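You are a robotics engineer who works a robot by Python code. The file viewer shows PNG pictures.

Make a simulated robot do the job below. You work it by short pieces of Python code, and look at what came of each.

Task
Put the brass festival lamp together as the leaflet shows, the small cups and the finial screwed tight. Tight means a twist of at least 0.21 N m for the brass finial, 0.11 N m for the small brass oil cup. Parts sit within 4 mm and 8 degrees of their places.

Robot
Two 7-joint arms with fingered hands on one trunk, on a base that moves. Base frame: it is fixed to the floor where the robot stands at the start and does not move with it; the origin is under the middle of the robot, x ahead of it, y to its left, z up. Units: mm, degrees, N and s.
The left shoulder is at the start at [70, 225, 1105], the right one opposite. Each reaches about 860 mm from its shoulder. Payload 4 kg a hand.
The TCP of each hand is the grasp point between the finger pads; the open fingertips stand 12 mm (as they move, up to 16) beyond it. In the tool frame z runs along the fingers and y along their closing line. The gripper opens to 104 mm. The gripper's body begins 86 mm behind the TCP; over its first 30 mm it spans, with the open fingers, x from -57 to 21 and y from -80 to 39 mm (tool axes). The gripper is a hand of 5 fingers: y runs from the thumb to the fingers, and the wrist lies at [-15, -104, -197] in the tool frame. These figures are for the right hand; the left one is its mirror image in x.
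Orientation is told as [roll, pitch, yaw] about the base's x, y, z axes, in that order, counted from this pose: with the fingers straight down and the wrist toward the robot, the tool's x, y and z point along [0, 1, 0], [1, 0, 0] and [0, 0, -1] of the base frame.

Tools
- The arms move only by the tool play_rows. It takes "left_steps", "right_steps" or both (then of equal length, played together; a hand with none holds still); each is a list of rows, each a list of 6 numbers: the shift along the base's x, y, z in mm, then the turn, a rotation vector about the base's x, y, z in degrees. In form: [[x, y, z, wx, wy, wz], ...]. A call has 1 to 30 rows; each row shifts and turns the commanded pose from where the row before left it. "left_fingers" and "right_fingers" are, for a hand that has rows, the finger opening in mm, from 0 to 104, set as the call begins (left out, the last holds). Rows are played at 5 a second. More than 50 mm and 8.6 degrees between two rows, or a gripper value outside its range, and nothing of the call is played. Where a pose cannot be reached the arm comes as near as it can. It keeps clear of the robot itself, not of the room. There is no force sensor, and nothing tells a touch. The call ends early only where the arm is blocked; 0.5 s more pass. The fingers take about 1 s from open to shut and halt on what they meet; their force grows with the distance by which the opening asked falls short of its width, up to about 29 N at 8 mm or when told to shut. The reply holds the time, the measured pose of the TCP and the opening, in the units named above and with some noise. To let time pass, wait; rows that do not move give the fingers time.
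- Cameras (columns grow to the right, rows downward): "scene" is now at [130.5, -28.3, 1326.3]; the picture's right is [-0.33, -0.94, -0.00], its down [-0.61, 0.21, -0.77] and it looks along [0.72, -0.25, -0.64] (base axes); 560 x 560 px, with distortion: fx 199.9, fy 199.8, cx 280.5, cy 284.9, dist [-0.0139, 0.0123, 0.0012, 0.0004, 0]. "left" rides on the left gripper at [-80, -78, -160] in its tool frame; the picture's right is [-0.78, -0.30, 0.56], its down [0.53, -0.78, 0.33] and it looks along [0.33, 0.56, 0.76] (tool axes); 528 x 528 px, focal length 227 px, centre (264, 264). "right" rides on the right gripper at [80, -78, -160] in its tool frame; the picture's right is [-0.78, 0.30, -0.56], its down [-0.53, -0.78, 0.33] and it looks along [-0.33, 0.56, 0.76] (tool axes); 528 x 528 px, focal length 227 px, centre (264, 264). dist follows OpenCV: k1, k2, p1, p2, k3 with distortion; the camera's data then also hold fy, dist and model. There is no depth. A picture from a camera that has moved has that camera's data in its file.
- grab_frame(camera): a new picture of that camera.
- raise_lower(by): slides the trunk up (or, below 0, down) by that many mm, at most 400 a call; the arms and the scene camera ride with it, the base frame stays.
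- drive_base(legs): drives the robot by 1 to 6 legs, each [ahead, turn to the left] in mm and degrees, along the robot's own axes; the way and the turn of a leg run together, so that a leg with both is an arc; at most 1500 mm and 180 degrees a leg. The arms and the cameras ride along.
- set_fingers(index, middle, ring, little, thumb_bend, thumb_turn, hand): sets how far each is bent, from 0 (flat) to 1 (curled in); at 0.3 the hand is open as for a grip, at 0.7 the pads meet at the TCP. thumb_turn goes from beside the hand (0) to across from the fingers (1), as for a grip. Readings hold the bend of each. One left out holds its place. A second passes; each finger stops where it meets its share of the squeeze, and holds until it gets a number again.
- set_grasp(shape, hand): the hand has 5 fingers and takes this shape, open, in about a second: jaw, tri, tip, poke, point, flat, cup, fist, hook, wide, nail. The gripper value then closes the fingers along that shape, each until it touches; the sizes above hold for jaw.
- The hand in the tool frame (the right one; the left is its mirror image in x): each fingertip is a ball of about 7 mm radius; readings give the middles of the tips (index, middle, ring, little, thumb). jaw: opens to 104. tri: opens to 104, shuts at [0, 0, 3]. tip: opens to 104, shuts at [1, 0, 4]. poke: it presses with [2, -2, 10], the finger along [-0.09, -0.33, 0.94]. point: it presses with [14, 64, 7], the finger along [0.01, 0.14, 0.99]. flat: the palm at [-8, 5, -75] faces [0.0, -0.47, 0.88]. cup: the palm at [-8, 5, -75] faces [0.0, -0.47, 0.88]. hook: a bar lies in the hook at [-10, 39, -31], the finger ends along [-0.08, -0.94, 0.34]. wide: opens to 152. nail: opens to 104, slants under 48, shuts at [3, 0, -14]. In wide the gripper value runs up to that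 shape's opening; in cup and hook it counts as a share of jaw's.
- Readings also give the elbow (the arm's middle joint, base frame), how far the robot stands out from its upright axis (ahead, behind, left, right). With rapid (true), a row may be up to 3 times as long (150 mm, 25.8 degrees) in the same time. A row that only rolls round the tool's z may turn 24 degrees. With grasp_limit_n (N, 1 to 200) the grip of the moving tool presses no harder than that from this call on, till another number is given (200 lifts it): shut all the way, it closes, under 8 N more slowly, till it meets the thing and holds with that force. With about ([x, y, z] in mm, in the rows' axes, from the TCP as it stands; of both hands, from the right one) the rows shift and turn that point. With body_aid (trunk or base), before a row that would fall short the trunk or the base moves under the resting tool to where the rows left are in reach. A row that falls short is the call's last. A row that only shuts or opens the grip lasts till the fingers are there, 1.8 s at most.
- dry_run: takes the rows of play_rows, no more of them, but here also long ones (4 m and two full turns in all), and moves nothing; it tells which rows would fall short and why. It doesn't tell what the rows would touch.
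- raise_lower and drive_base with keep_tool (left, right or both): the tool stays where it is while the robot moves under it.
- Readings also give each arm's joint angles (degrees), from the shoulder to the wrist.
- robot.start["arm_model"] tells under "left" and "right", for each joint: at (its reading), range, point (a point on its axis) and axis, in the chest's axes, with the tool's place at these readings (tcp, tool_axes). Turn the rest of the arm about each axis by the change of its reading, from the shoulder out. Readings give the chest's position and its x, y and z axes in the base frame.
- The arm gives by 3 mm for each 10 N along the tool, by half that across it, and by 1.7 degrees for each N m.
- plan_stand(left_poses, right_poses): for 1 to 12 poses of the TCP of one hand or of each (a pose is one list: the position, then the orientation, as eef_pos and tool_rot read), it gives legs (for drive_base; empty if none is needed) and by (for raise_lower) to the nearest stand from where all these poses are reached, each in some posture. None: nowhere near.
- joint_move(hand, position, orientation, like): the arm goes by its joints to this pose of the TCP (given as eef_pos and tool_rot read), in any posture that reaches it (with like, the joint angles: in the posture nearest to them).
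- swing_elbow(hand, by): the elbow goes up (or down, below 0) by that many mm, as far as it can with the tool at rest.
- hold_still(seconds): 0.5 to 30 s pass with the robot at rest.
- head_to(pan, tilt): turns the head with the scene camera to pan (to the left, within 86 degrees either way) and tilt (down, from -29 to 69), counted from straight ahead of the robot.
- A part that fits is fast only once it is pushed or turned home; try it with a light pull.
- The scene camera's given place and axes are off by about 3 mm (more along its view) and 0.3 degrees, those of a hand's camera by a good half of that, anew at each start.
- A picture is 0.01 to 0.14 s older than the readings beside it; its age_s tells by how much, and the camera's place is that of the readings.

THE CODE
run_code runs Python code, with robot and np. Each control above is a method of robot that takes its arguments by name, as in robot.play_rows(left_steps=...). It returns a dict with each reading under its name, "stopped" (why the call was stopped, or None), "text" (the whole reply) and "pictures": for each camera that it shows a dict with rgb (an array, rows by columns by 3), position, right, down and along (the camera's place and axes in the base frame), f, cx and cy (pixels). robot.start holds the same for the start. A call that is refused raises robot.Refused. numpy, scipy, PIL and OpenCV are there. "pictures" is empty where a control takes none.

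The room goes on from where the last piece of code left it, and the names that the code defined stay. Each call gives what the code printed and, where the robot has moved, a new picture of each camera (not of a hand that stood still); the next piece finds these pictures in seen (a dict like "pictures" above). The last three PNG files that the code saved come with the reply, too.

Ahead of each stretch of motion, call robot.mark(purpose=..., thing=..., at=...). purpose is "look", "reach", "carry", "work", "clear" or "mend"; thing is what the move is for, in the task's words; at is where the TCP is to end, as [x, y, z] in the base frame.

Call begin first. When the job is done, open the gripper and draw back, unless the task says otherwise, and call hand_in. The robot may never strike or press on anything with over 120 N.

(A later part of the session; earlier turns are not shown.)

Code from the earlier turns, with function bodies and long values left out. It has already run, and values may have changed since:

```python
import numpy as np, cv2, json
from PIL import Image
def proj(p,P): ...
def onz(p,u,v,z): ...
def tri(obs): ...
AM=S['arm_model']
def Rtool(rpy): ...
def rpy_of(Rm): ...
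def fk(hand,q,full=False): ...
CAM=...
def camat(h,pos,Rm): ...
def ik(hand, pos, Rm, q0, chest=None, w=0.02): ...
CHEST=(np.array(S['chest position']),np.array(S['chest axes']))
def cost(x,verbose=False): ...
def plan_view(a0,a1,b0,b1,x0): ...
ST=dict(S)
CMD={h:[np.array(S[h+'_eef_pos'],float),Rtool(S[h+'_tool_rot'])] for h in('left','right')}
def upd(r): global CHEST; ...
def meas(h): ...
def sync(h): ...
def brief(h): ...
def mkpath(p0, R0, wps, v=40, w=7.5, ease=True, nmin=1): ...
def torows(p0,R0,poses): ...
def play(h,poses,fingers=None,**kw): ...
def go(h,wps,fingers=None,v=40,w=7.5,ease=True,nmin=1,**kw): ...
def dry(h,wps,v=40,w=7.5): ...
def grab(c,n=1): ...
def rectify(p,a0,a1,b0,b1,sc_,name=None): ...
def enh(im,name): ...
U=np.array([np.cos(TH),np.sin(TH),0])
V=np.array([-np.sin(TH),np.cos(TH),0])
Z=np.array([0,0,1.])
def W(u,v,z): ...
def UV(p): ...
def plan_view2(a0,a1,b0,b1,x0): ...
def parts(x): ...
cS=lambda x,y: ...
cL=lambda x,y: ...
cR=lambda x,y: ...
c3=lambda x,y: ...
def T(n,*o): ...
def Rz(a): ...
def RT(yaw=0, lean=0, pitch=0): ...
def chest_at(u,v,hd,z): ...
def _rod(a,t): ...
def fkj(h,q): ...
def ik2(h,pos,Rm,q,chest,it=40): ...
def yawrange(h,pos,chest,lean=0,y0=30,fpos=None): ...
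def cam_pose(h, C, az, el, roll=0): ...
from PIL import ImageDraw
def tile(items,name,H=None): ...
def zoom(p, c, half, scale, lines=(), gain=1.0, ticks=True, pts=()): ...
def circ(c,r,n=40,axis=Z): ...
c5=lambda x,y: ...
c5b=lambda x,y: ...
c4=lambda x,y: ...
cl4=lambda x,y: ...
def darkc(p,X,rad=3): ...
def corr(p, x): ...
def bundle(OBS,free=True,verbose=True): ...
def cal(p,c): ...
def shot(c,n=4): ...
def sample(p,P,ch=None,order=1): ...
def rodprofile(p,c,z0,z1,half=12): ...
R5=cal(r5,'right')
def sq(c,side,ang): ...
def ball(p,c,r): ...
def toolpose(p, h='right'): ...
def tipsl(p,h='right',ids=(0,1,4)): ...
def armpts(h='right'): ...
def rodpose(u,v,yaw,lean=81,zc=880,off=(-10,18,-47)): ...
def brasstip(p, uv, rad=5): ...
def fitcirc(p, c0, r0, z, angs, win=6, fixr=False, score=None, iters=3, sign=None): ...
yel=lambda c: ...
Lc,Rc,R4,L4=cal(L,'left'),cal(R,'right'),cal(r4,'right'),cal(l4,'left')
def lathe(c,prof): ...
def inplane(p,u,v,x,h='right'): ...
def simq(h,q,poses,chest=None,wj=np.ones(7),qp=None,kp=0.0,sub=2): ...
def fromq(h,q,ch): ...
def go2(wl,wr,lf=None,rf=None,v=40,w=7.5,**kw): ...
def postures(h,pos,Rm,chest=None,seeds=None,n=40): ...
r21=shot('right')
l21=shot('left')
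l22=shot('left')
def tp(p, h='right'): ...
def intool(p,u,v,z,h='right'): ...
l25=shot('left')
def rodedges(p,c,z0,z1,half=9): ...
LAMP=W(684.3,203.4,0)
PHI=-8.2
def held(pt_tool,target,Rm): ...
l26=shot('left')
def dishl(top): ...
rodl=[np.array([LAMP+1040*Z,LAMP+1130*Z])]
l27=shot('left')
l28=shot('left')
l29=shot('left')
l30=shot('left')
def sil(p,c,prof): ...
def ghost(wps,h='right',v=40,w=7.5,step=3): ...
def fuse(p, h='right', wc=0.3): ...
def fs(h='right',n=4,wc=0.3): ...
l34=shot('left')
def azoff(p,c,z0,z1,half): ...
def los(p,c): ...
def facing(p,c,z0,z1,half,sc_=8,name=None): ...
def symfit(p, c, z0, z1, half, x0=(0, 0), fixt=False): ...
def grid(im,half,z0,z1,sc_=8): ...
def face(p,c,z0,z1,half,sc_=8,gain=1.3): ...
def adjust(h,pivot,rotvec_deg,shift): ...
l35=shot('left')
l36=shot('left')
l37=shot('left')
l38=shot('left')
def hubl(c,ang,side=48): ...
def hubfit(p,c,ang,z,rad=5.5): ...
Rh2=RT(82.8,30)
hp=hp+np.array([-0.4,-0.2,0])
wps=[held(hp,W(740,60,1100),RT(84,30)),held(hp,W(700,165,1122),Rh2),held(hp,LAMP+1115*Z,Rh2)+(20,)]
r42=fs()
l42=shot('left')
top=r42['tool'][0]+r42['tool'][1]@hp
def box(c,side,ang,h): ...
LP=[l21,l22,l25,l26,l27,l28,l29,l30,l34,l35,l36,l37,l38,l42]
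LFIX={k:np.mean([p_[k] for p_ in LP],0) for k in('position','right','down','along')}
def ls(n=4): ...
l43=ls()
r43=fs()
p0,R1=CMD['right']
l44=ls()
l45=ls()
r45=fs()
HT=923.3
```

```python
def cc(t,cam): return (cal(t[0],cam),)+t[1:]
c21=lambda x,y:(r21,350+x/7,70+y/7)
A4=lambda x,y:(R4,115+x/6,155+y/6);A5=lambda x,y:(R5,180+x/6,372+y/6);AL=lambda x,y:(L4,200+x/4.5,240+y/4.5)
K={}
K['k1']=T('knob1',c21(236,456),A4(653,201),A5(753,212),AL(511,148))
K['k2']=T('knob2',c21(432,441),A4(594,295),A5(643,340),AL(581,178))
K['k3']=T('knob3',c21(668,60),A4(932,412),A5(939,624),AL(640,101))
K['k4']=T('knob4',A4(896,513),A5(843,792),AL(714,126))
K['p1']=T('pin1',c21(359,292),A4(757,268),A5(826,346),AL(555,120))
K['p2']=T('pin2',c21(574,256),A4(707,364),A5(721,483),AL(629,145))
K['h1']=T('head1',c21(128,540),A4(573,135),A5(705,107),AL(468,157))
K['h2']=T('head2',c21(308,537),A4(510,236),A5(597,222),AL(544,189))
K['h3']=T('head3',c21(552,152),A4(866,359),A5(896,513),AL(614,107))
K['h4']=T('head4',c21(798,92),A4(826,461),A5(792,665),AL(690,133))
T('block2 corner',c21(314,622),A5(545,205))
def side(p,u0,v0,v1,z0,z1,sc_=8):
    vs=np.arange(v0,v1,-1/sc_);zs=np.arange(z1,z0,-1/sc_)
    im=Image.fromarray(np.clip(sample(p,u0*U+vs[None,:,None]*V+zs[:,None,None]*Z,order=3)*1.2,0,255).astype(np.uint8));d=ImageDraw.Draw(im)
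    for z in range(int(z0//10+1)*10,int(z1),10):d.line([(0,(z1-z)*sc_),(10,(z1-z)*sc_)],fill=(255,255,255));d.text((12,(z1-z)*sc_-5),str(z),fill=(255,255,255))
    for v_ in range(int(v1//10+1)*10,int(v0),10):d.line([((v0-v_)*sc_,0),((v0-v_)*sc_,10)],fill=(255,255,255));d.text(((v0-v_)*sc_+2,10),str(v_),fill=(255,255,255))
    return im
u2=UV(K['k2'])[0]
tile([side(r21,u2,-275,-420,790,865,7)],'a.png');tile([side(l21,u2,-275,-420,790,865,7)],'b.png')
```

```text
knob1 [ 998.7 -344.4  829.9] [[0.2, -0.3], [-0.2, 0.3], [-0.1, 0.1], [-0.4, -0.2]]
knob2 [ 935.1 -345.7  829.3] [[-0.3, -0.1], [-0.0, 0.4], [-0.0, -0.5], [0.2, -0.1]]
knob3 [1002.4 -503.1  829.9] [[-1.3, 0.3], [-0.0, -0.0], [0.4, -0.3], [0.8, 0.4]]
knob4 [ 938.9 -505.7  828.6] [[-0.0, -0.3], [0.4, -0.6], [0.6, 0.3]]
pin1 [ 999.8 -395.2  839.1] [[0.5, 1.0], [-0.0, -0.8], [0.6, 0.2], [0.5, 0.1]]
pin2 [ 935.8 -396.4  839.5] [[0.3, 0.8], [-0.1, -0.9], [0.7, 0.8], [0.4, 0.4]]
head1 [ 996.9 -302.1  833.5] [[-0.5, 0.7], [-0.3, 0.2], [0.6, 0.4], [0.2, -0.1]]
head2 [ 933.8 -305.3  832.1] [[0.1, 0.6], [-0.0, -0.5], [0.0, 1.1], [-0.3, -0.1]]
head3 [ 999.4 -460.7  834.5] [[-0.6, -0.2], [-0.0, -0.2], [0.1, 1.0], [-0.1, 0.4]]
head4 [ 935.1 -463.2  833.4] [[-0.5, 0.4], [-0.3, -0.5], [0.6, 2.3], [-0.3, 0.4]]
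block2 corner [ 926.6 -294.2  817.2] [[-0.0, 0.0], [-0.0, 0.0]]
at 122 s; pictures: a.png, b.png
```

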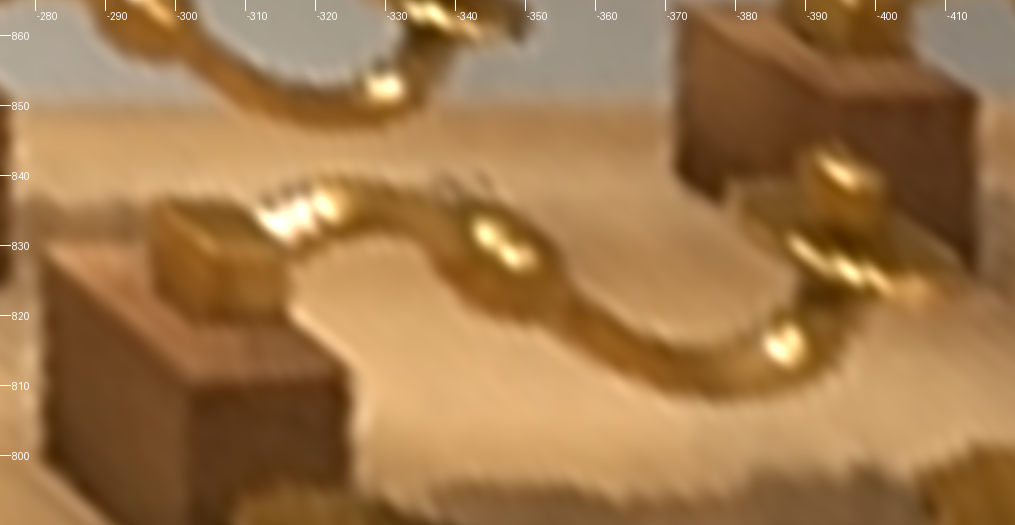

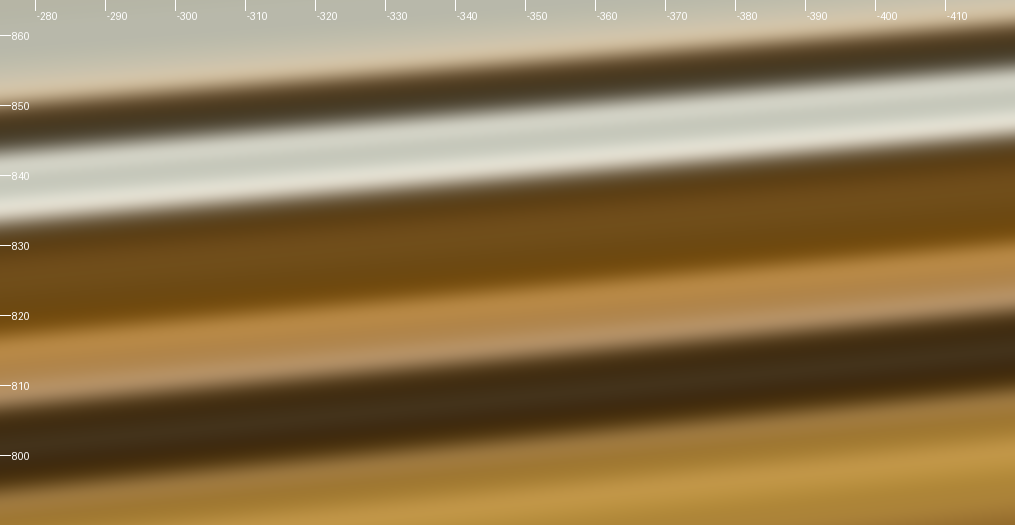

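```python
def segd(a,b,c,d):
    # distance between two segments
    t=np.linspace(0,1,25)[:,None];A=a+t*(b-a);B=c+t*(d-c);return np.linalg.norm(A[:,None]-B[None],axis=2).min()
def sockpose(yaw,z,rad=16.6,lean=18):
    Rm=RT(yaw,lean);return (LAMP+Rz(yaw)@(-V)*rad+z*Z-Rm@np.array([0,0,3.1]),Rm)
def report(ps,o,every=3):
    rod0,rod1=UV(LAMP+900*Z),UV(LAMP+1076*Z)
    for (p,Rm),(q,pts,e) in list(zip(ps,o))[::every]+[(ps[-1],o[-1])]:
        cam=UV(p+Rm@CAM['right']['p'])
        print(UV(p).round(),'yaw',round(rpy_of(Rm)[2]+11.8),q.round(),'elb',pts[3].round(),'fore-rod',round(segd(pts[3],pts[5],rod0,rod1)),'cam-rod',round(segd(cam,cam,rod0,rod1)),'e',round(e,1))
Ra=RT(0,18);H2=W(934,-305,829)
qs=ST['right_joint angles'];p0,R1=CMD['right']
w_a=[(p0-40*R1[:,2],R1,25),(W(800,20,960),RT(50,25)),(H2+70*Z,Ra),(H2,Ra)]
for dz in (0,120):
    ch=(CHEST[0]+dz*Z,CHEST[1])
    ps=mkpath(p0,R1,w_a);o=simq('right',qs,ps,ch);q2=o[-1][0];print('at rack',q2,o[-1][1][3])
    w_b=[(H2+60*Z,Ra),(W(780,60,975),RT(60,18))]+[sockpose(y,975,50) for y in (100,130,160,190,220,250)]+[sockpose(262,965),sockpose(262,931)]
    ps=mkpath(H2,Ra,w_b,40,8.3);o=simq('right',q2,ps,ch);report(ps,o)
```

```text
at rack [ 14.   94.3 -58.8  81.9 134.5  -7.4  -6.8] [ 604.1 -426.5 1220.6]
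[ 934. -305.  849.] yaw 0 [ 13.  97. -57.  84. 133.  -8.  -4.] elb [ 601. -428. 1237.] fore-rod 601 cam-rod 511 e 0.0
[ 904. -234.  906.] yaw 12 [  9. 105. -48.  98. 127. -10.   0.] elb [ 595. -423. 1284.] fore-rod 548 cam-rod 449 e 0.0
[ 858. -126.  931.] yaw 29 [ -5. 107. -28. 108. 116. -14.   6.] elb [ 612. -407. 1294.] fore-rod 464 cam-rod 358 e 0.0
[813. -19. 956.] yaw 47 [-33. 108.   9. 113. 109. -21.   9.] elb [ 650. -376. 1287.] fore-rod 373 cam-rod 273 e 0.0
[772.  85. 975.] yaw 67 [-56. 121.  36. 110. 124. -25.  -6.] elb [ 702. -299. 1298.] fore-rod 282 cam-rod 197 e 0.0
[744. 180. 977.] yaw 91 [-65. 142.  43.  94. 156. -35. -43.] elb [ 732. -179. 1311.] fore-rod 205 cam-rod 134 e 0.0
[728. 225. 978.] yaw 116 [-65. 146.  48.  78. 163. -54. -64.] elb [ 731. -157. 1318.] fore-rod 261 cam-rod 113 e 88.3
[715. 242. 978.] yaw 141 [-65. 146.  51.  69. 163. -71. -80.] elb [ 731. -156. 1318.] fore-rod 311 cam-rod 113 e 152.7
[697. 252. 978.] yaw 166 [-65. 146.  55.  66. 156. -83. -93.] elb [ 731. -156. 1319.] fore-rod 327 cam-rod 113 e 195.4
[675. 253. 978.] yaw 191 [ -65.  146.   59.   70.  148.  -91. -105.] elb [ 730. -155. 1321.] fore-rod 315 cam-rod 114 e 216.7
[655. 244. 978.] yaw -145 [ -65.  146.   62.   77.  137.  -96. -115.] elb [ 730. -155. 1322.] fore-rod 283 cam-rod 113 e 219.3
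[641. 228. 978.] yaw -120 [ -65.  146.   65.   88.  126.  -99. -126.] elb [ 730. -155. 1323.] fore-rod 242 cam-rod 113 e 210.1
[667. 206. 954.] yaw -98 [ -65.  146.   62.   96.  112.  -99. -140.] elb [ 730. -155. 1322.] fore-rod 201 cam-rod 96 e 197.5
[667. 206. 934.] yaw -98 [ -65.  146.   61.   96.  111.  -96. -139.] elb [ 730. -155. 1321.] fore-rod 194 cam-rod 86 e 205.4
at rack [ -9.2  66.8 -19.2  62.8 107.4 -16.6  -6.7] [ 578.8 -407.7 1193.3]
[ 934. -305.  849.] yaw 0 [-12.  71. -20.  67. 108. -15.  -2.] elb [ 582. -417. 1216.] fore-rod 599 cam-rod 511 e 0.0
[ 904. -234.  906.] yaw 12 [-20.  85. -20.  85. 106. -10.   6.] elb [ 600. -426. 1289.] fore-rod 548 cam-rod 449 e 0.0
[ 858. -126.  931.] yaw 29 [ -8.  81. -23.  98.  87. -21.  13.] elb [ 603. -421. 1270.] fore-rod 464 cam-rod 358 e 0.0
[813. -19. 956.] yaw 47 [  8.  68. -27. 104.  78. -40.   8.] elb [ 614. -388. 1204.] fore-rod 373 cam-rod 273 e 0.0
[772.  85. 975.] yaw 67 [ 26.  53. -35. 102.  76. -57.  -2.] elb [ 647. -310. 1150.] fore-rod 282 cam-rod 197 e 0.0
[744. 180. 977.] yaw 91 [ 42.  35. -44.  86.  82. -71. -23.] elb [ 679. -197. 1132.] fore-rod 205 cam-rod 134 e 0.0
[728. 225. 978.] yaw 116 [ 52.  22. -50.  67.  88. -84. -47.] elb [ 691. -106. 1149.] fore-rod 177 cam-rod 113 e 0.0
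[715. 242. 978.] yaw 141 [ 60.  10. -56.  49.  90. -97. -71.] elb [ 686.  -32. 1177.] fore-rod 151 cam-rod 113 e 0.0
[697. 252. 978.] yaw 166 [  66.   -1.  -63.   33.   89. -107.  -94.] elb [ 662.   33. 1207.] fore-rod 125 cam-rod 113 e 0.0
[675. 253. 978.] yaw 191 [  70.   -8.  -78.   28.   92. -112. -113.] elb [ 639.   69. 1224.] fore-rod 117 cam-rod 114 e 0.0
[655. 244. 978.] yaw -145 [  73.   -8.  -92.   41.   97. -114. -124.] elb [ 644.   69. 1233.] fore-rod 122 cam-rod 113 e 0.0
[641. 228. 978.] yaw -120 [  75.   -5. -100.   59.   93. -114. -134.] elb [ 658.   58. 1243.] fore-rod 130 cam-rod 113 e 0.0
[667. 206. 954.] yaw -98 [  73.    0. -102.   71.   79. -114. -149.] elb [ 674.   32. 1231.] fore-rod 109 cam-rod 96 e 0.0
[667. 206. 934.] yaw -98 [  70.   -0. -101.   68.   75. -113. -150.] elb [ 667.   31. 1213.] fore-rod 95 cam-rod 86 e 0.0
at 122 s; pictures: none, as the robot has not moved
```

```python
def family(h,pos,Rm,q0,chest,n=40,st=6):
    # walk along the self-motion both ways
    q,pts,e=simq(h,q0,[(pos,Rm)]*6,chest)[-1]
    if e>1:return []
    out=[(q,pts)];rg=np.array(AM[h]['range'])
    for sg in(1,-1):
        qq=q.copy();prev=None
        for k in range(n):
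            J=fkj(h,qq)[3];nv=np.linalg.svd(J)[2][-1]
            nv=nv*(np.sign(nv@prev) if prev is not None else sg);prev=nv
            qq,pts,e=simq(h,qq+st*nv,[(pos,Rm)],chest)[-1]
            if e>1 or (np.minimum(qq-rg[:,0],rg[:,1]-qq).min()<2):break
            out.append((qq,pts))
    return out
def margin(q,h='right'):
    rg=np.array(AM[h]['range']);return np.minimum(q-rg[:,0],rg[:,1]-q).min()
for hd in(32,45,58):
  for zc in(1208,1290,1360):
    ch=chest_at(238.5,-1,hd,zc);s=''
    for yaw,q0 in((172,[66,5,-70,45,95,-100,-95]),(262,[70,0,-101,68,75,-110,-150])):
        for lean in(12,):
            F=family('right',*sockpose(yaw,945,lean=lean),q0,ch)
            if F:
                q,pts=max(F,key=lambda f:margin(f[0]));s+=f' | yaw {yaw} m {margin(q):.0f} {q.round()} elb {pts[3].round()}'
            else:s+=' | none'
    print(hd,zc,s)
```

```text
32 1208  | yaw 172 m 26 [  92.   13. -108.   62.  136.  -89.  -94.] elb [ 723.  -31. 1213.] | yaw 262 m 15 [ 104.   -3. -123.   78.  117. -100. -156.] elb [ 671.   44. 1279.]
32 1290  | yaw 172 m 29 [  83.   11. -110.   56.  132.  -86.  -99.] elb [ 715.  -18. 1246.] | yaw 262 m 17 [  93.   -4. -124.   73.  109.  -97. -155.] elb [ 673.   54. 1297.]
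32 1360  | yaw 172 m 29 [  75.    6. -108.   45.  128.  -85. -105.] elb [ 695.   -2. 1267.] | yaw 262 m 16 [  80.   -4. -119.   65.   96.  -98. -156.] elb [ 667.   50. 1292.]
45 1208  | yaw 172 m 30 [  93.   36. -108.   80.  134.  -84.  -87.] elb [ 769.  -38. 1218.] | yaw 262 m 19 [ 107.   14. -126.   93.  118.  -96. -147.] elb [ 715.   63. 1293.]
45 1290  | yaw 172 m 35 [  83.   33. -106.   75.  128.  -80.  -92.] elb [ 764.  -27. 1249.] | yaw 262 m 20 [  96.   13. -127.   88.  110.  -92. -146.] elb [ 718.   77. 1312.]
45 1360  | yaw 172 m 37 [  74.   30. -105.   66.  124.  -78.  -97.] elb [ 751.  -14. 1274.] | yaw 262 m 23 [  84.   12. -124.   81.  101.  -92. -147.] elb [ 714.   79. 1317.]
58 1208  | yaw 172 m 33 [  94.   58. -108.   94.  131.  -81.  -83.] elb [ 796.  -39. 1217.] | yaw 262 m 18 [ 108.   35. -127.  106.  114.  -97. -138.] elb [ 757.   76. 1284.]
58 1290  | yaw 172 m 39 [  80.   55. -103.   88.  124.  -76.  -87.] elb [ 793.  -28. 1251.] | yaw 262 m 22 [  95.   33. -125.  101.  105.  -93. -138.] elb [ 759.   91. 1305.]
58 1360  | yaw 172 m 42 [  71.   51. -101.   81.  122.  -73.  -93.] elb [ 784.  -13. 1283.] | yaw 262 m 23 [  83.   32. -121.   94.   96.  -92. -139.] elb [ 754.   94. 1313.]
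at 122 s; pictures: none, as the robot has not moved
```

```python
HEADS={1:W(997.5,-303,0),2:W(934,-305,0),3:W(1000.5,-461,0),4:W(936.5,-463.5,0)}
Ra=RT(1.5,18)
def armpose(i,z): return (HEADS[i]+z*Z-Ra@np.array([0,0,3.1]),Ra)
for i in(4,3):
    F=family('right',*armpose(i,885),[20,70,-30,50,90,-30,-10],CHEST,st=12)
    for q,pts in sorted(F,key=lambda f:f[1][3][2])[::4]:print(i,q.round(),pts[3].round())
def jpath(qa,qb,h='right',n=9):
    rod0,rod1=UV(LAMP+900*Z),UV(LAMP+1076*Z)
    for a in np.linspace(0,1,n):
        q=np.array(qa)+a*(np.array(qb)-qa);p,Rm=fromq(h,q,CHEST);pts=UV(fkj(h,q)[2]@CHEST[1]+CHEST[0])
        print(UV(p).round(),rpy_of(Rm).round(),'elb',pts[3].round(),'wr',pts[5].round(),'rod',round(np.linalg.norm((p-LAMP)[:2])))
p0,R1=CMD['right']
w_a=[(p0-30*R1[:,2]+5*Z,R1,25),(W(770,130,975),RT(70,28)),(W(860,-200,950),RT(20,20)),armpose(4,885)]
ps,o=ghost(w_a);report(ps,o)
```

```text
4 [ 162.  120. -132.   55.   82.  -65.  -22.] [ 549. -419. 1064.]
4 [ 135.  108. -139.   55.  114.  -49.  -24.] [ 545. -449. 1135.]
4 [ 102.  100. -129.   55.  144.  -40.  -35.] [ 562. -450. 1189.]
4 [  67.   97. -106.   55.  163.  -37.  -44.] [ 577. -443. 1214.]
3 [ 32.  59.  50.  27.  40. -73. -39.] [ 654. -348. 1085.]
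3 [ 26.  62.  37.  27.  58. -69. -36.] [ 644. -362. 1089.]
3 [ 21.  66.  22.  27.  76. -65. -34.] [ 636. -376. 1099.]
3 [ 18.  70.   7.  27.  93. -61. -33.] [ 631. -386. 1112.]
3 [ 18.  74.  -9.  27. 110. -57. -34.] [ 630. -393. 1126.]
3 [ 69.  57. 115.  27. -50. -71. -61.] [ 701. -311. 1143.]
3 [ 34.  80. -55.  27. 143. -51. -40.] [ 636. -396. 1155.]
3 [ 50.  81. -83.  27. 158. -50. -43.] [ 641. -393. 1166.]
rows 21 maxerr 0.0 margin [ 67.2  36.1  33.3  33.1   5.8  41.3 130.1] min|J6| 15.0 elbow zmin 1019 end [  77.2   97.9 -113.7   55.   158.2  -37.6  -41.9] [ 573.1 -445.3 1208.6]
[691. 203. 929.] yaw 83 [ 43.  36. -43.  97.  86. -72.  -0.] elb [ 684. -198. 1019.] fore-rod 159 cam-rod 86 e 0.0
[756. 144. 970.] yaw 73 [ 43.  46. -36.  99.  89. -72.   3.] elb [ 689. -251. 1048.] fore-rod 246 cam-rod 162 e 0.0
[795.  37. 968.] yaw 56 [ 28.  66. -26. 108.  91. -61.   9.] elb [ 649. -358. 1093.] fore-rod 342 cam-rod 248 e 0.0
[826. -76. 959.] yaw 39 [  1. 100. -23. 111. 116. -27.   3.] elb [ 609. -418. 1262.] fore-rod 435 cam-rod 333 e 0.0
[ 857. -189.  951.] yaw 22 [ 18. 111. -53. 108. 135. -15. -10.] elb [ 571. -428. 1312.] fore-rod 521 cam-rod 417 e 0.0
[ 889. -299.  927.] yaw 13 [ 39. 108. -75.  93. 146. -22. -26.] elb [ 551. -448. 1279.] fore-rod 616 cam-rod 514 e 0.0
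[ 921. -409.  901.] yaw 5 [ 58. 103. -95.  71. 155. -31. -37.] elb [ 557. -452. 1236.] fore-rod 680 cam-rod 615 e 0.0
[ 937. -464.  888.] yaw 1 [  77.   98. -114.   55.  158.  -38.  -42.] elb [ 573. -445. 1209.] fore-rod 671 cam-rod 666 e 0.0
at 122 s; pictures: none, as the robot has not moved
```

```python
wclear=[(p0-30*R1[:,2]+5*Z,R1,25),(p0-60*R1[:,2]+25*U+5*Z,R1)]
qa=simq('right',ST['right_joint angles'],mkpath(*CMD['right'],wclear))[-1][0]
qb=simq('right',[5,60,10,55,75,-55,-20],[armpose(4,890)]*5)[-1][0];print(qb)
jpath(qa,qb)
Rs=RT(-8,18)
F=family('right',*sockpose(-8,970),[20,30,-20,125,40,-70,60],CHEST,st=12)
for q,pts in sorted(F,key=lambda f:f[1][3][2])[::3]:print(q.round(),pts[3].round())
ps=mkpath(*armpose(4,890),[armpose(4,829),armpose(4,880),(W(800,-100,975),RT(-3,18)),sockpose(-8,975,45),sockpose(-8,931)]);report(ps,simq('right',qb,ps))
```

```text
[-25.4  63.5  46.1  55.5  89.9 -61.3 -20.8]
[741. 200. 975.] [30. -0. 71.] elb [ 704. -183. 1046.] wr [ 838.   82. 1138.] rod 57
[794. 154. 945.] [35. -1. 59.] elb [ 683. -219. 1023.] wr [ 878.   12. 1096.] rod 120
[842.  89. 910.] [38. -0. 48.] elb [ 659. -256. 1009.] wr [ 903.  -70. 1056.] rod 195
[881.   8. 878.] [39.  1. 36.] elb [ 635. -293. 1003.] wr [ 913. -158. 1024.] rod 278
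[909. -86. 852.] [37.  3. 25.] elb [ 610. -328. 1006.] wr [ 910. -249. 1005.] rod 366
[ 927. -186.  839.] [34.  4. 14.] elb [ 588. -360. 1016.] wr [ 897. -337. 1002.] rod 458
[ 935. -286.  842.] [29.  4.  5.] elb [ 569. -389. 1034.] wr [ 877. -417. 1014.] rod 550
[ 937. -381.  860.] [24.  3. -4.] elb [ 554. -413. 1057.] wr [ 855. -486. 1039.] rod 636
[ 937. -464.  893.] [ 18.  -0. -10.] elb [ 544. -431. 1083.] wr [ 834. -542. 1076.] rod 714
[  18.   -9.  -28.  127.  -31. -114.   55.] [485. -40. 907.]
[ 937. -464.  874.] yaw 1 [-23.  63.  43.  53.  90. -60. -23.] elb [ 546. -427. 1077.] fore-rod 645 cam-rod 666 e 0.0
[ 929. -443.  888.] yaw 1 [-31.  61.  47.  63.  89. -58. -15.] elb [ 527. -436. 1079.] fore-rod 659 cam-rod 644 e 0.0
[ 889. -338.  915.] yaw 0 [-43.  55.  53.  95.  75. -56.  14.] elb [ 477. -448. 1074.] fore-rod 624 cam-rod 530 e 0.0
[ 850. -232.  942.] yaw -1 [-44.  55.  50. 117.  60. -61.  40.] elb [ 473. -450. 1075.] fore-rod 514 cam-rod 419 e 0.0
[ 810. -127.  968.] yaw -3 [-38.  64.  38. 133.  48. -69.  69.] elb [ 524. -445. 1096.] fore-rod 408 cam-rod 311 e 0.0
[763. -22. 976.] yaw -5 [-36. 109.  17. 142.  38. -63. 125.] elb [ 655. -371. 1289.] fore-rod 305 cam-rod 207 e 0.0
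[713.  83. 977.] yaw -7 [-56. 140.  40. 140.  46. -73. 154.] elb [ 718. -203. 1342.] fore-rod 218 cam-rod 124 e 0.0
[680. 176. 950.] yaw -8 [-65. 146.  54. 130.  52. -81. 161.] elb [ 731. -156. 1319.] fore-rod 168 cam-rod 93 e 79.1
[682. 186. 934.] yaw -8 [-65. 146.  52. 128.  50. -80. 163.] elb [ 731. -156. 1319.] fore-rod 159 cam-rod 86 e 100.8
at 122 s; pictures: none, as the robot has not moved
```

```python
import time as _t
RG={h:np.array(AM[h]['range']) for h in AM}
def _rv(Rm):
    a=np.array([Rm[2,1]-Rm[1,2],Rm[0,2]-Rm[2,0],Rm[1,0]-Rm[0,1]])/2;s=np.linalg.norm(a)
    return a if s<1e-9 else a*np.arctan2(s,(np.trace(Rm)-1)/2)/s
def fsim(h,q,poses,chest=None,it=3):
    cp,ca=chest or CHEST;q=np.array(q,float);rg=RG[h];out=[];I=np.eye(6)*20
    for pos,Rm in poses:
        pc=ca@(pos-cp);Rc=ca@Rm
        for k in range(it+1):
            T_,Ro,pts,J=fkj(h,q);e=np.concatenate([pc-T_,_rv(Rc@Ro.T)*200])
            if k==it or (k and e@e<0.05):break
            dq=J.T@np.linalg.solve(J@J.T+I,e);dq*=min(1,0.3/max(1e-9,np.abs(dq).max()))
            q=np.clip(q+np.degrees(dq),rg[:,0]+1,rg[:,1]-1)
        out.append((q.copy(),UV(pts@ca+cp),np.linalg.norm(e)))
    return out
def pcost(ps,o,h='right',qgoal=None):
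    Q=np.array([x[0] for x in o]);rg=RG[h];m=np.minimum(Q-rg[:,0],rg[:,1]-Q);m[:,3]*=3
    c=np.mean(np.clip(25-m,0,None)**2,0).sum()*0.1+np.clip(25-m[-1],0,None).sum()*1.0+max(x[2] for x in o)*3
    c+=np.mean(np.clip(25-np.abs(Q[:,5]),0,None)**2)*0.2+np.mean(np.clip(12-Q[:,1],0,None)**2)*0.05+len(ps)*1.0
    c+=np.abs(np.diff(Q,axis=0)).sum()*0.03+np.clip(960-min(x[1][3][2] for x in o),0,None)*0.5
    if qgoal is not None:c+=np.linalg.norm(Q[-1]-qgoal)*0.5
    return c
def search(p0,R0,q0,pre,via,post,sig,ok=None,qgoal=None,n=120,v=42,w=8.2,chest=None,seed=0):
    # via: list of [u,v,z,yaw,lean,pitch]; random local search
    rs=np.random.default_rng(seed);x=np.array(via,float);sig=np.array(sig,float)
    def ev(x):
        wps=list(pre)+[(W(*a[:3]),RT(*a[3:])) for a in x]+list(post);ps=mkpath(p0,R0,wps,v,w)
        pen=ok(ps) if ok else 0
        o=fsim('right',q0,ps,chest);return pcost(ps,o,qgoal=qgoal)+pen,wps,ps,o
    best=ev(x)
    for k in range(n):
        y=x+rs.normal(0,1,x.shape)*sig*(1-0.7*k/n)*(rs.random(x.shape)<0.5);b=ev(y)
        if b[0]<best[0]:best,x=b,y
    print('cost',round(best[0],1),'via',x.round().tolist(),'rows',len(best[2]))
    return best[1:]
def zfloor(ps,z=905,rmin=70,skip=3,skipend=3):
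    P=np.array([p for p,_ in ps])[skip:len(ps)-skipend]
    return np.clip(z-P[:,2],0,None).sum()*2+np.clip(rmin-np.linalg.norm((P-LAMP)[:,:2],axis=1),0,None).sum()*2
for q0_ in([40,40,-40,127,30,-85,80],[80,60,-80,127,60,-60,90]):
    F=family('right',*sockpose(-8,945),q0_,CHEST,st=12)
    for q,pts in sorted(F,key=lambda f:f[1][3][2])[::4]:print(q.round(),pts[3].round())
t0=_t.time()
wps,ps,o=search(p0,R1,ST['right_joint angles'],[(p0-30*R1[:,2]+5*Z,R1,25)],[[830,50,960,55,28,0],[920,-250,930,15,22,0]],[armpose(4,885)],[35,35,20,12,8,8],ok=zfloor,qgoal=np.array([10,55,10,55,75,-55,-15]))
report(ps,o);print(_t.time()-t0)
```

```text
[  55.   29.  -70.  126.   22. -114.  119.] [ 704. -139. 1044.]
[  80.   31.  -96.  126.   39. -102.  140.] [ 744. -128. 1158.]
[ 106.   23. -123.  126.   52.  -84.  158.] [ 734.  -86. 1285.]
[  60.   30.  -76.  126.   26. -112.  124.] [ 717. -139. 1068.]
[  87.   30. -103.  126.   43.  -98.  145.] [ 747. -120. 1191.]
[ 112.   19. -129.  126.   54.  -78.  162.] [ 720.  -69. 1319.]
cost 62.2 via [[926.0, -7.0, 1040.0, 54.0, 17.0, 18.0], [968.0, -431.0, 996.0, 3.0, 11.0, -7.0]] rows 23
[691. 203. 929.] yaw 83 [ 43.  36. -43.  97.  86. -72.  -0.] elb [ 684. -198. 1019.] fore-rod 159 cam-rod 86 e 0.2
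[763. 143. 974.] yaw 74 [ 42.  47. -35. 100.  89. -70.  -2.] elb [ 687. -258. 1047.] fore-rod 253 cam-rod 171 e 0.0
[ 852.   61. 1010.] yaw 63 [ 36.  59. -24.  98.  94. -63.  -7.] elb [ 669. -324. 1079.] fore-rod 362 cam-rod 269 e 0.0
[ 928.  -28. 1038.] yaw 51 [ 28.  69. -14.  92.  99. -56. -13.] elb [ 647. -371. 1111.] fore-rod 458 cam-rod 359 e 0.0
[ 940. -152. 1025.] yaw 36 [ -8.  77.  19.  90. 100. -57.  -8.] elb [ 601. -420. 1141.] fore-rod 541 cam-rod 438 e 0.2
[ 952. -277. 1012.] yaw 22 [-20.  73.  39.  81.  90. -68.  -5.] elb [ 579. -429. 1124.] fore-rod 614 cam-rod 523 e 0.1
[ 965. -401.  999.] yaw 7 [-22.  76.  43.  64.  84. -72.  -6.] elb [ 583. -431. 1142.] fore-rod 646 cam-rod 615 e 0.1
[ 942. -458.  907.] yaw 2 [-22.  64.  47.  57.  84. -65. -18.] elb [ 552. -427. 1082.] fore-rod 644 cam-rod 659 e 0.1
[ 937. -464.  888.] yaw 1 [-21.  62.  47.  55.  85. -64. -21.] elb [ 547. -424. 1071.] fore-rod 642 cam-rod 666 e 0.0
6.696667194366455
at 122 s; pictures: none, as the robot has not moved
```

```python
Ra=RT(1.5,13)
wps,ps,o=search(p0,R1,ST['right_joint angles'],[(p0-30*R1[:,2]+5*Z,R1,25)],[[900,0,1000,55,20,10],[980,-400,970,5,12,0]],[armpose(3,880)],[35,35,20,12,8,8],ok=zfloor,qgoal=np.array([25,60,20,35,70,-65,-25]),n=200)
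report(ps,o)
d=dry('right',wps+[armpose(3,829)],v=42,w=8.2)
if 'every row' in d['text']:
    robot.mark(purpose="reach",thing="lamp arm (first)",at=armpose(3,829)[0].tolist())
    r=play('right',ps[:3]);r=play('right',ps[3:],fingers=30) if False else r
```

```text
cost 57.1 via [[923.0, -8.0, 960.0, 48.0, 13.0, 11.0], [1016.0, -421.0, 959.0, -10.0, 9.0, -10.0]] rows 22
[691. 203. 929.] yaw 83 [ 43.  36. -43.  97.  86. -72.  -0.] elb [ 684. -198. 1019.] fore-rod 159 cam-rod 86 e 0.2
[765. 141. 952.] yaw 73 [ 41.  47. -36. 100.  86. -69.  -0.] elb [ 684. -260. 1044.] fore-rod 245 cam-rod 158 e 0.0
[855.  56. 957.] yaw 58 [ 33.  60. -28.  99.  85. -59.  -2.] elb [ 662. -329. 1073.] fore-rod 342 cam-rod 242 e 0.0
[930. -39. 960.] yaw 44 [ 24.  70. -21.  94.  86. -49.  -1.] elb [ 640. -377. 1109.] fore-rod 428 cam-rod 323 e 0.0
[ 957. -161.  959.] yaw 26 [  8.  87. -16.  89.  98. -41.   5.] elb [ 615. -418. 1188.] fore-rod 516 cam-rod 413 e 0.0
[ 985. -283.  959.] yaw 10 [  1.  97. -21.  77. 112. -38.   5.] elb [ 612. -420. 1243.] fore-rod 601 cam-rod 512 e 0.2
[1012. -404.  959.] yaw -8 [ 16.  79.  -4.  53.  80. -64.   8.] elb [ 624. -406. 1154.] fore-rod 617 cam-rod 621 e 0.0
[1001. -462.  883.] yaw 2 [  7.  72.   7.  36.  97. -55. -28.] elb [ 615. -401. 1114.] fore-rod 609 cam-rod 669 e 0.1
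[1001. -462.  883.] yaw 2 [  7.  72.   7.  36.  97. -55. -28.] elb [ 615. -401. 1114.] fore-rod 609 cam-rod 669 e 0.1
every row is in reach
right fingertips at the last pose, as now bent (base frame): [[926.0, -663.0, 829.0], [878.0, -675.0, 877.0], [871.0, -692.0, 882.0], [867.0, -703.0, 885.0], [843.0, -648.0, 830.0]]
at 123 s; pictures: scene, right
```

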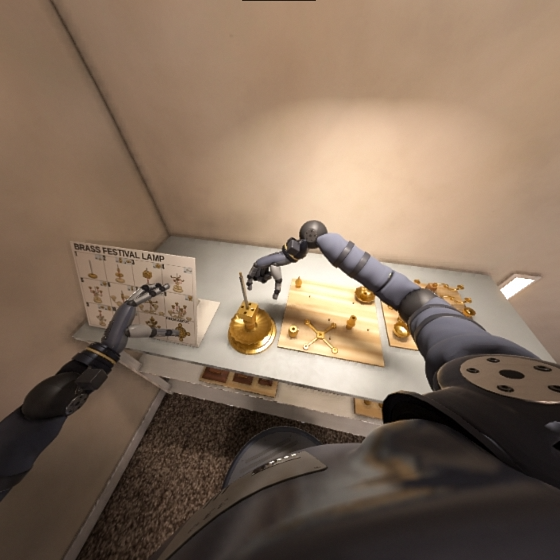

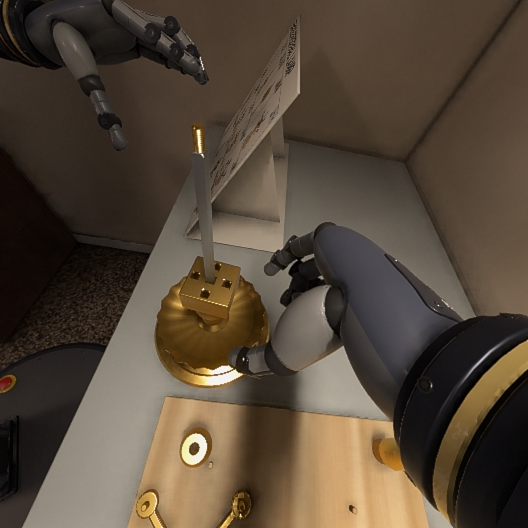

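```python
r46=fs();l46=ls()
r=play('right',ps[3:],fingers=30);brief('right')
r47=fs()
def arml(c,yaw,top=832):
    Rr=Rz(yaw-11.8);c=c*[1,1,0];f=lambda a,b,z:c+Rr@np.array([a,-b,0])+z*Z
    return [np.array([f(4,-6,top),f(4,6,top),f(-4,6,top),f(-4,-6,top),f(4,-6,top)]),circ(f(0,41,top-3),6),circ(f(0,91,top-1),10)]
tile([zoom(r47,HEADS[3]+825*Z,(45,45),7,lines=arml(HEADS[3],1.5)),zoom(r46,LAMP+924*Z,(36,36),8,lines=hubl(LAMP+924*Z,PHI))],'a.png')
```

```text
right t 127.5 pos [886.3, -654.9, 884.1] rot [13.0, 0.1, -10.5] w 32.0 q [8.1, 75.0, -3.4, 35.5, 106.2, -52.0, -28.3] err [1.3 1.6 1.1] [ 0.   0.1 -0.2] stopped None
at 128 s; pictures: scene, right, a.png
```

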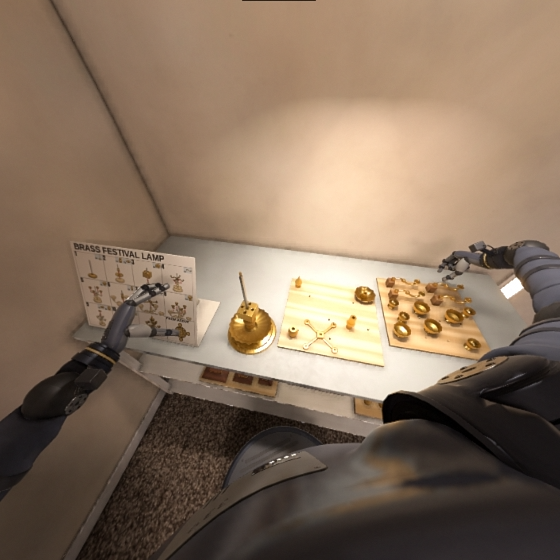

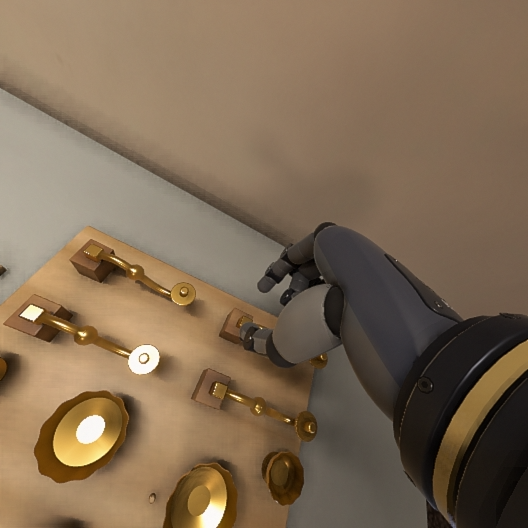

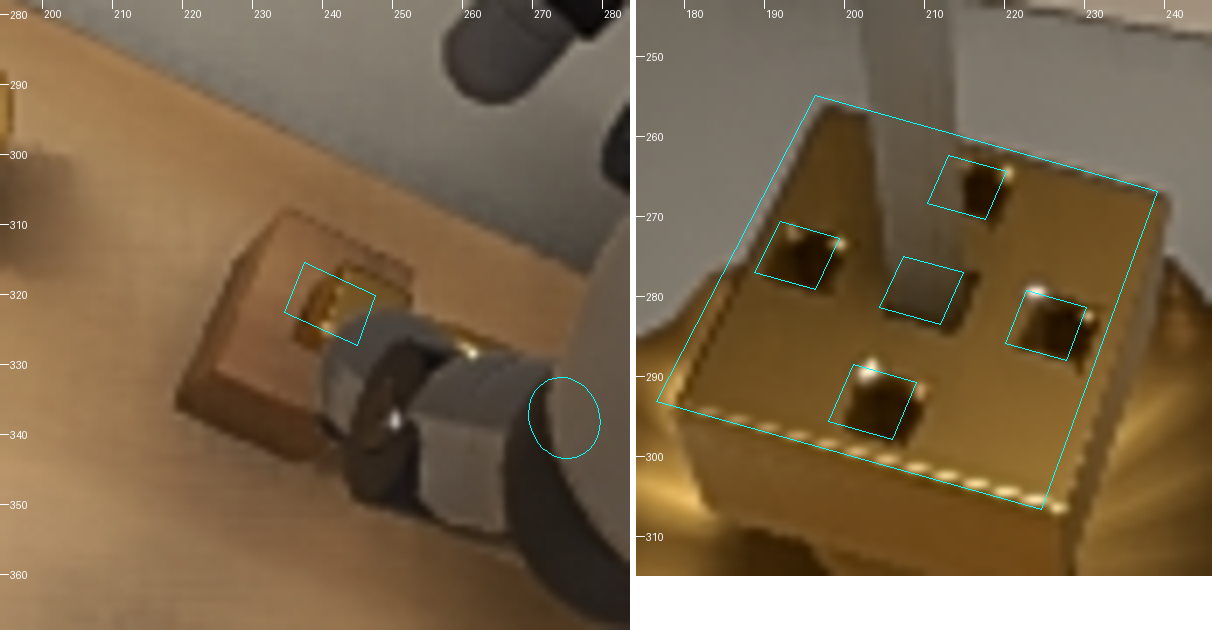

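```python
tile([zoom(r47,(85,305),(85,72),7.5,gain=1.1)],'a.png')
tile([zoom(r47,(255,405),(68,45),8,gain=1.2)],'b.png')
```

```text
at 128 s; pictures: a.png, b.png
```

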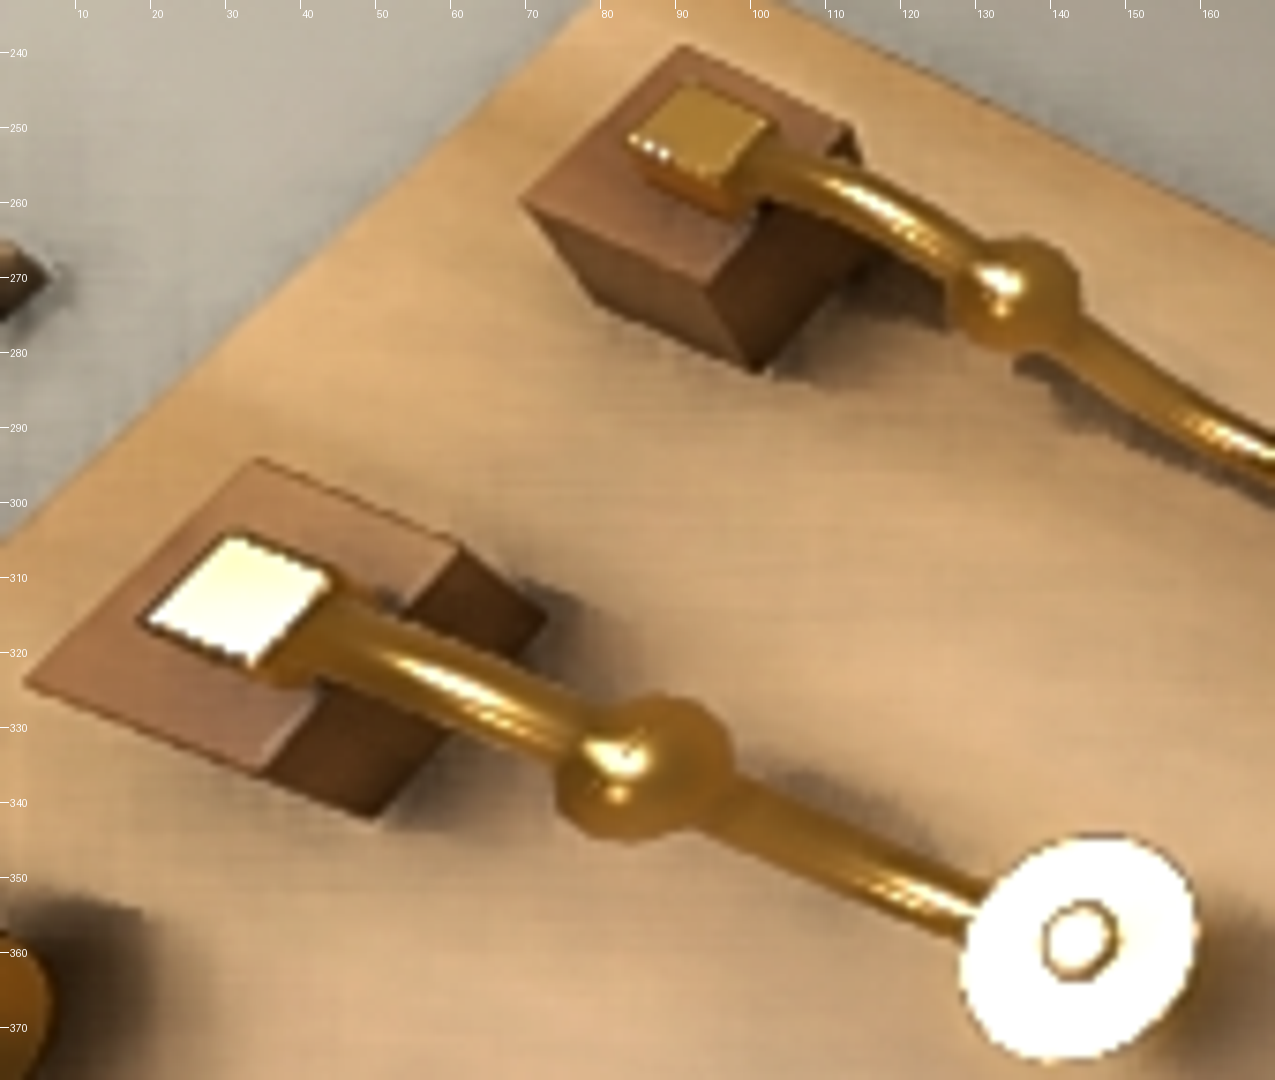

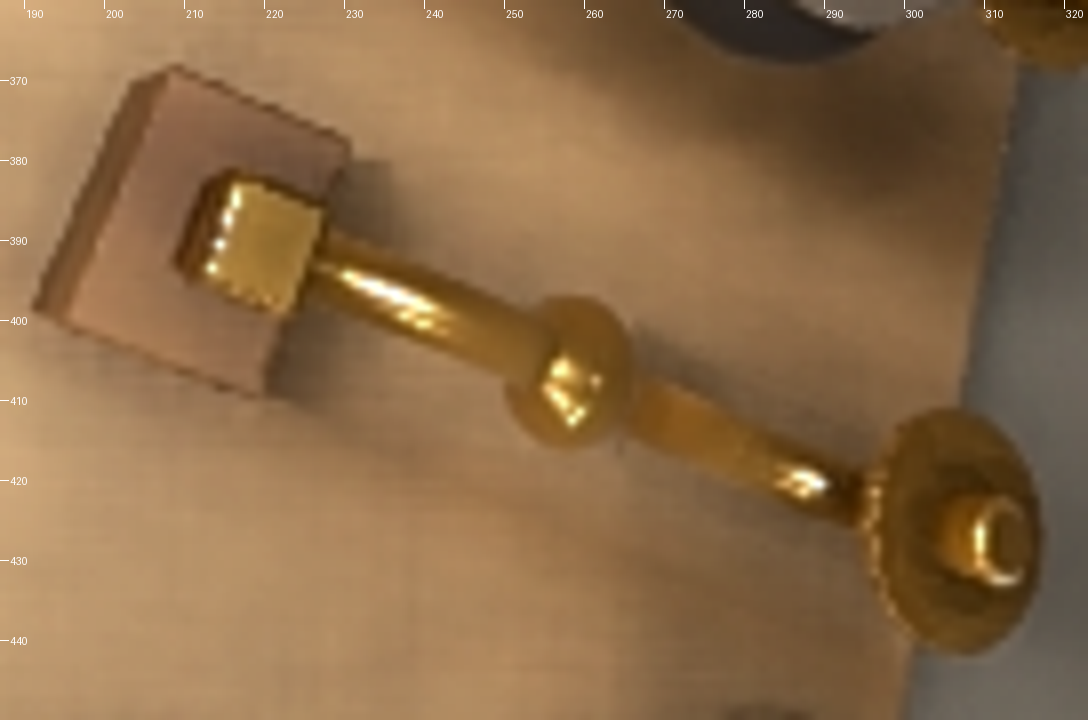

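```python
B1=lambda x,y:(r47,x/7.5,233+y/7.5);B2=lambda x,y:(r47,187+x/8,360+y/8)
K['k1']=T('knob1',c21(236,456),A4(653,201),A5(753,212),B1(1013,294))
K['k2']=T('knob2',c21(432,441),A4(594,295),A5(643,340),B1(645,768))
K['k4']=T('knob4',A4(896,513),A5(843,792),B2(570,372),AL(714,126))
T('pin2 top',c21(574,256),B1(1077,941));T('pin1 top',c21(359,292),(r47,183,292.3))
T('blk2 NL',c21(314,622),B1(22,683));T('blk2 FL',c21(234,601),B1(256,456));T('blk2 NR',c21(388,556),B1(265,768))
T('blk1 NL',c21(130,615),B1(520,202));T('blk1 FL',c21(70,599),B1(684,44));T('blk1 NR',c21(194,557),B1(704,287))
T('head2 NL',c21(308,556),B1(136,621));T('head2 FL',c21(274,545),B1(230,530));T('head2 NR',c21(343,525),B1(251,670))
for z in(822,):
    print('blk2',UV(np.array([onz(*B1(*a),z) for a in((22,683),(256,456),(463,543),(265,768))])))
    print('blk1',UV(np.array([onz(*B1(*a),z) for a in((520,202),(684,44),(850,127),(704,287))])))
    print('blk4',UV(np.array([onz(*B2(*a),z) for a in((64,314),(177,64),(352,141),(265,398))])))
    print('blk3',UV(np.array([onz(r47,194+x/7,278+y/7,z) for x,y in((214,372),(290,208),(412,270))])))
for z in(832,):
    print('head2',UV(np.array([onz(*B1(*a),z) for a in((136,621),(230,530),(340,575),(251,670))])))
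    print('head4',UV(np.array([onz(*B2(*a),z) for a in((203,280),(236,175),(327,205),(288,314))])))
    print('head1',UV(np.array([onz(*B1(*a),z) for a in((626,138),(692,82),(774,123),(715,181))])))
    print('head3 FL',UV(onz(r47,194+342/7,278+264/7,z)))
```

```text
knob1 [1000.  -345.   828.8] [[0.1, -0.1], [0.1, 0.4], [0.0, -0.0], [-0.5, -1.0]]
knob2 [ 935.  -346.3  829.1] [[0.1, -0.2], [0.2, 0.6], [0.0, -0.2], [-0.9, -1.2]]
knob4 [ 938.1 -505.5  829.3] [[-0.1, -0.2], [0.4, -0.2], [-0.5, -1.9], [0.9, 0.2]]
pin2 top [ 935.6 -396.9  840.8] [[0.5, -0.2], [-0.2, -1.0]]
pin1 top [ 999.  -395.5  841.1] [[0.7, -0.1], [-0.2, -1.2]]
blk2 NL [ 920.6 -290.4  820.8] [[0.4, -0.0], [-0.2, -0.9]]
blk2 FL [ 947.8 -292.1  824.5] [[0.3, -0.0], [-0.2, -0.7]]
blk2 NR [ 921.4 -314.4  820.6] [[0.0, -0.0], [-0.0, -0.1]]
blk1 NL [ 985.9 -289.3  820.5] [[0.4, 0.0], [-0.2, -0.8]]
blk1 FL [1012.4 -290.9  823.6] [[0.2, 0.0], [-0.1, -0.5]]
blk1 NR [ 985.9 -313.   820.8] [[0.3, 0.0], [-0.1, -0.5]]
head2 NL [ 928.7 -300.2  831.9] [[0.1, -0.0], [-0.1, -0.3]]
head2 FL [ 939.5 -301.2  834.3] [[0.3, -0.0], [-0.1, -0.6]]
head2 NR [ 928.8 -311.6  831.8] [[0.1, -0.0], [-0.1, -0.3]]
blk2 [[ 920.1 -291.6  822. ]
 [ 947.6 -291.1  822. ]
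 [ 948.1 -314.   822. ]
 [ 921.4 -315.   822. ]]
blk1 [[ 985.  -290.8  822. ]
 [1012.6 -290.4  822. ]
 [1012.5 -313.4  822. ]
 [ 985.2 -313.9  822. ]]
blk4 [[ 923.3 -451.3  822. ]
 [ 950.1 -451.5  822. ]
 [ 950.2 -474.5  822. ]
 [ 923.3 -475.7  822. ]]
blk3 [[ 987.  -450.5  822. ]
 [1014.9 -450.9  822. ]
 [1014.7 -472.8  822. ]]
head2 [[ 928.6 -300.3  832. ]
 [ 939.3 -300.3  832. ]
 [ 939.5 -311.5  832. ]
 [ 928.6 -311.8  832. ]]
head4 [[ 930.9 -462.4  832. ]
 [ 941.2 -461.3  832. ]
 [ 942.1 -472.2  832. ]
 [ 931.1 -472.5  832. ]]
head1 [[ 994.7 -299.4  832. ]
 [1004.8 -300.   832. ]
 [1004.7 -310.8  832. ]
 [ 994.7 -310.6  832. ]]
head3 FL [1006.7 -460.3  832. ]
at 128 s; pictures: none, as the robot has not moved
```

```python
HEADS={1:W(999.6,-305.2,0),2:W(934,-306,0),3:W(1001.2,-465.6,0),4:W(936.4,-467,0)}
def arml(c,yaw,top=832,h=10):
    Rr=Rz(yaw-11.8);c=c*[1,1,0];f=lambda a,b,z:c+Rr@np.array([a,-b,0])+z*Z
    return [sq(c+top*Z,11,yaw),circ(f(0,40,top-3),6.5),circ(f(0,91,top+1),10)]
g=armpose(3,828.6)
r=go('right',[(g[0]+18*Z,Ra,18),g+(9,)],fingers=26)
r48=fs();print(r48['tool'][0]-g[0],ST['right_fingertips'])
tile([zoom(r48,HEADS[3]+825*Z,(35,35),10,gain=1.3,lines=arml(HEADS[3],1.5)+[sq(HEADS[3]+3.5*V+822*Z,25,0)]+tipsl(r48,ids=(0,4)))],'a.png')
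```

```text
right t 129.0 pos [884.6, -661.3, 832.8] rot [13.0, 0.2, -10.5] w 25.5 q [25.8, 67.2, -8.1, 18.9, 99.8, -53.5, -40.8] err [-0.1 -0.1  1.2] [ 0.   0.2 -0.2] stopped None
[ 0.  -0.5  0.6] [[-0.4, 19.6, 4.5], [-9.1, -4.5, -46.2], [-25.5, -7.2, -56.3], [-35.4, -7.9, -62.7], [-0.9, -21.5, 2.8]]
at 129 s; pictures: scene, right, a.png
```

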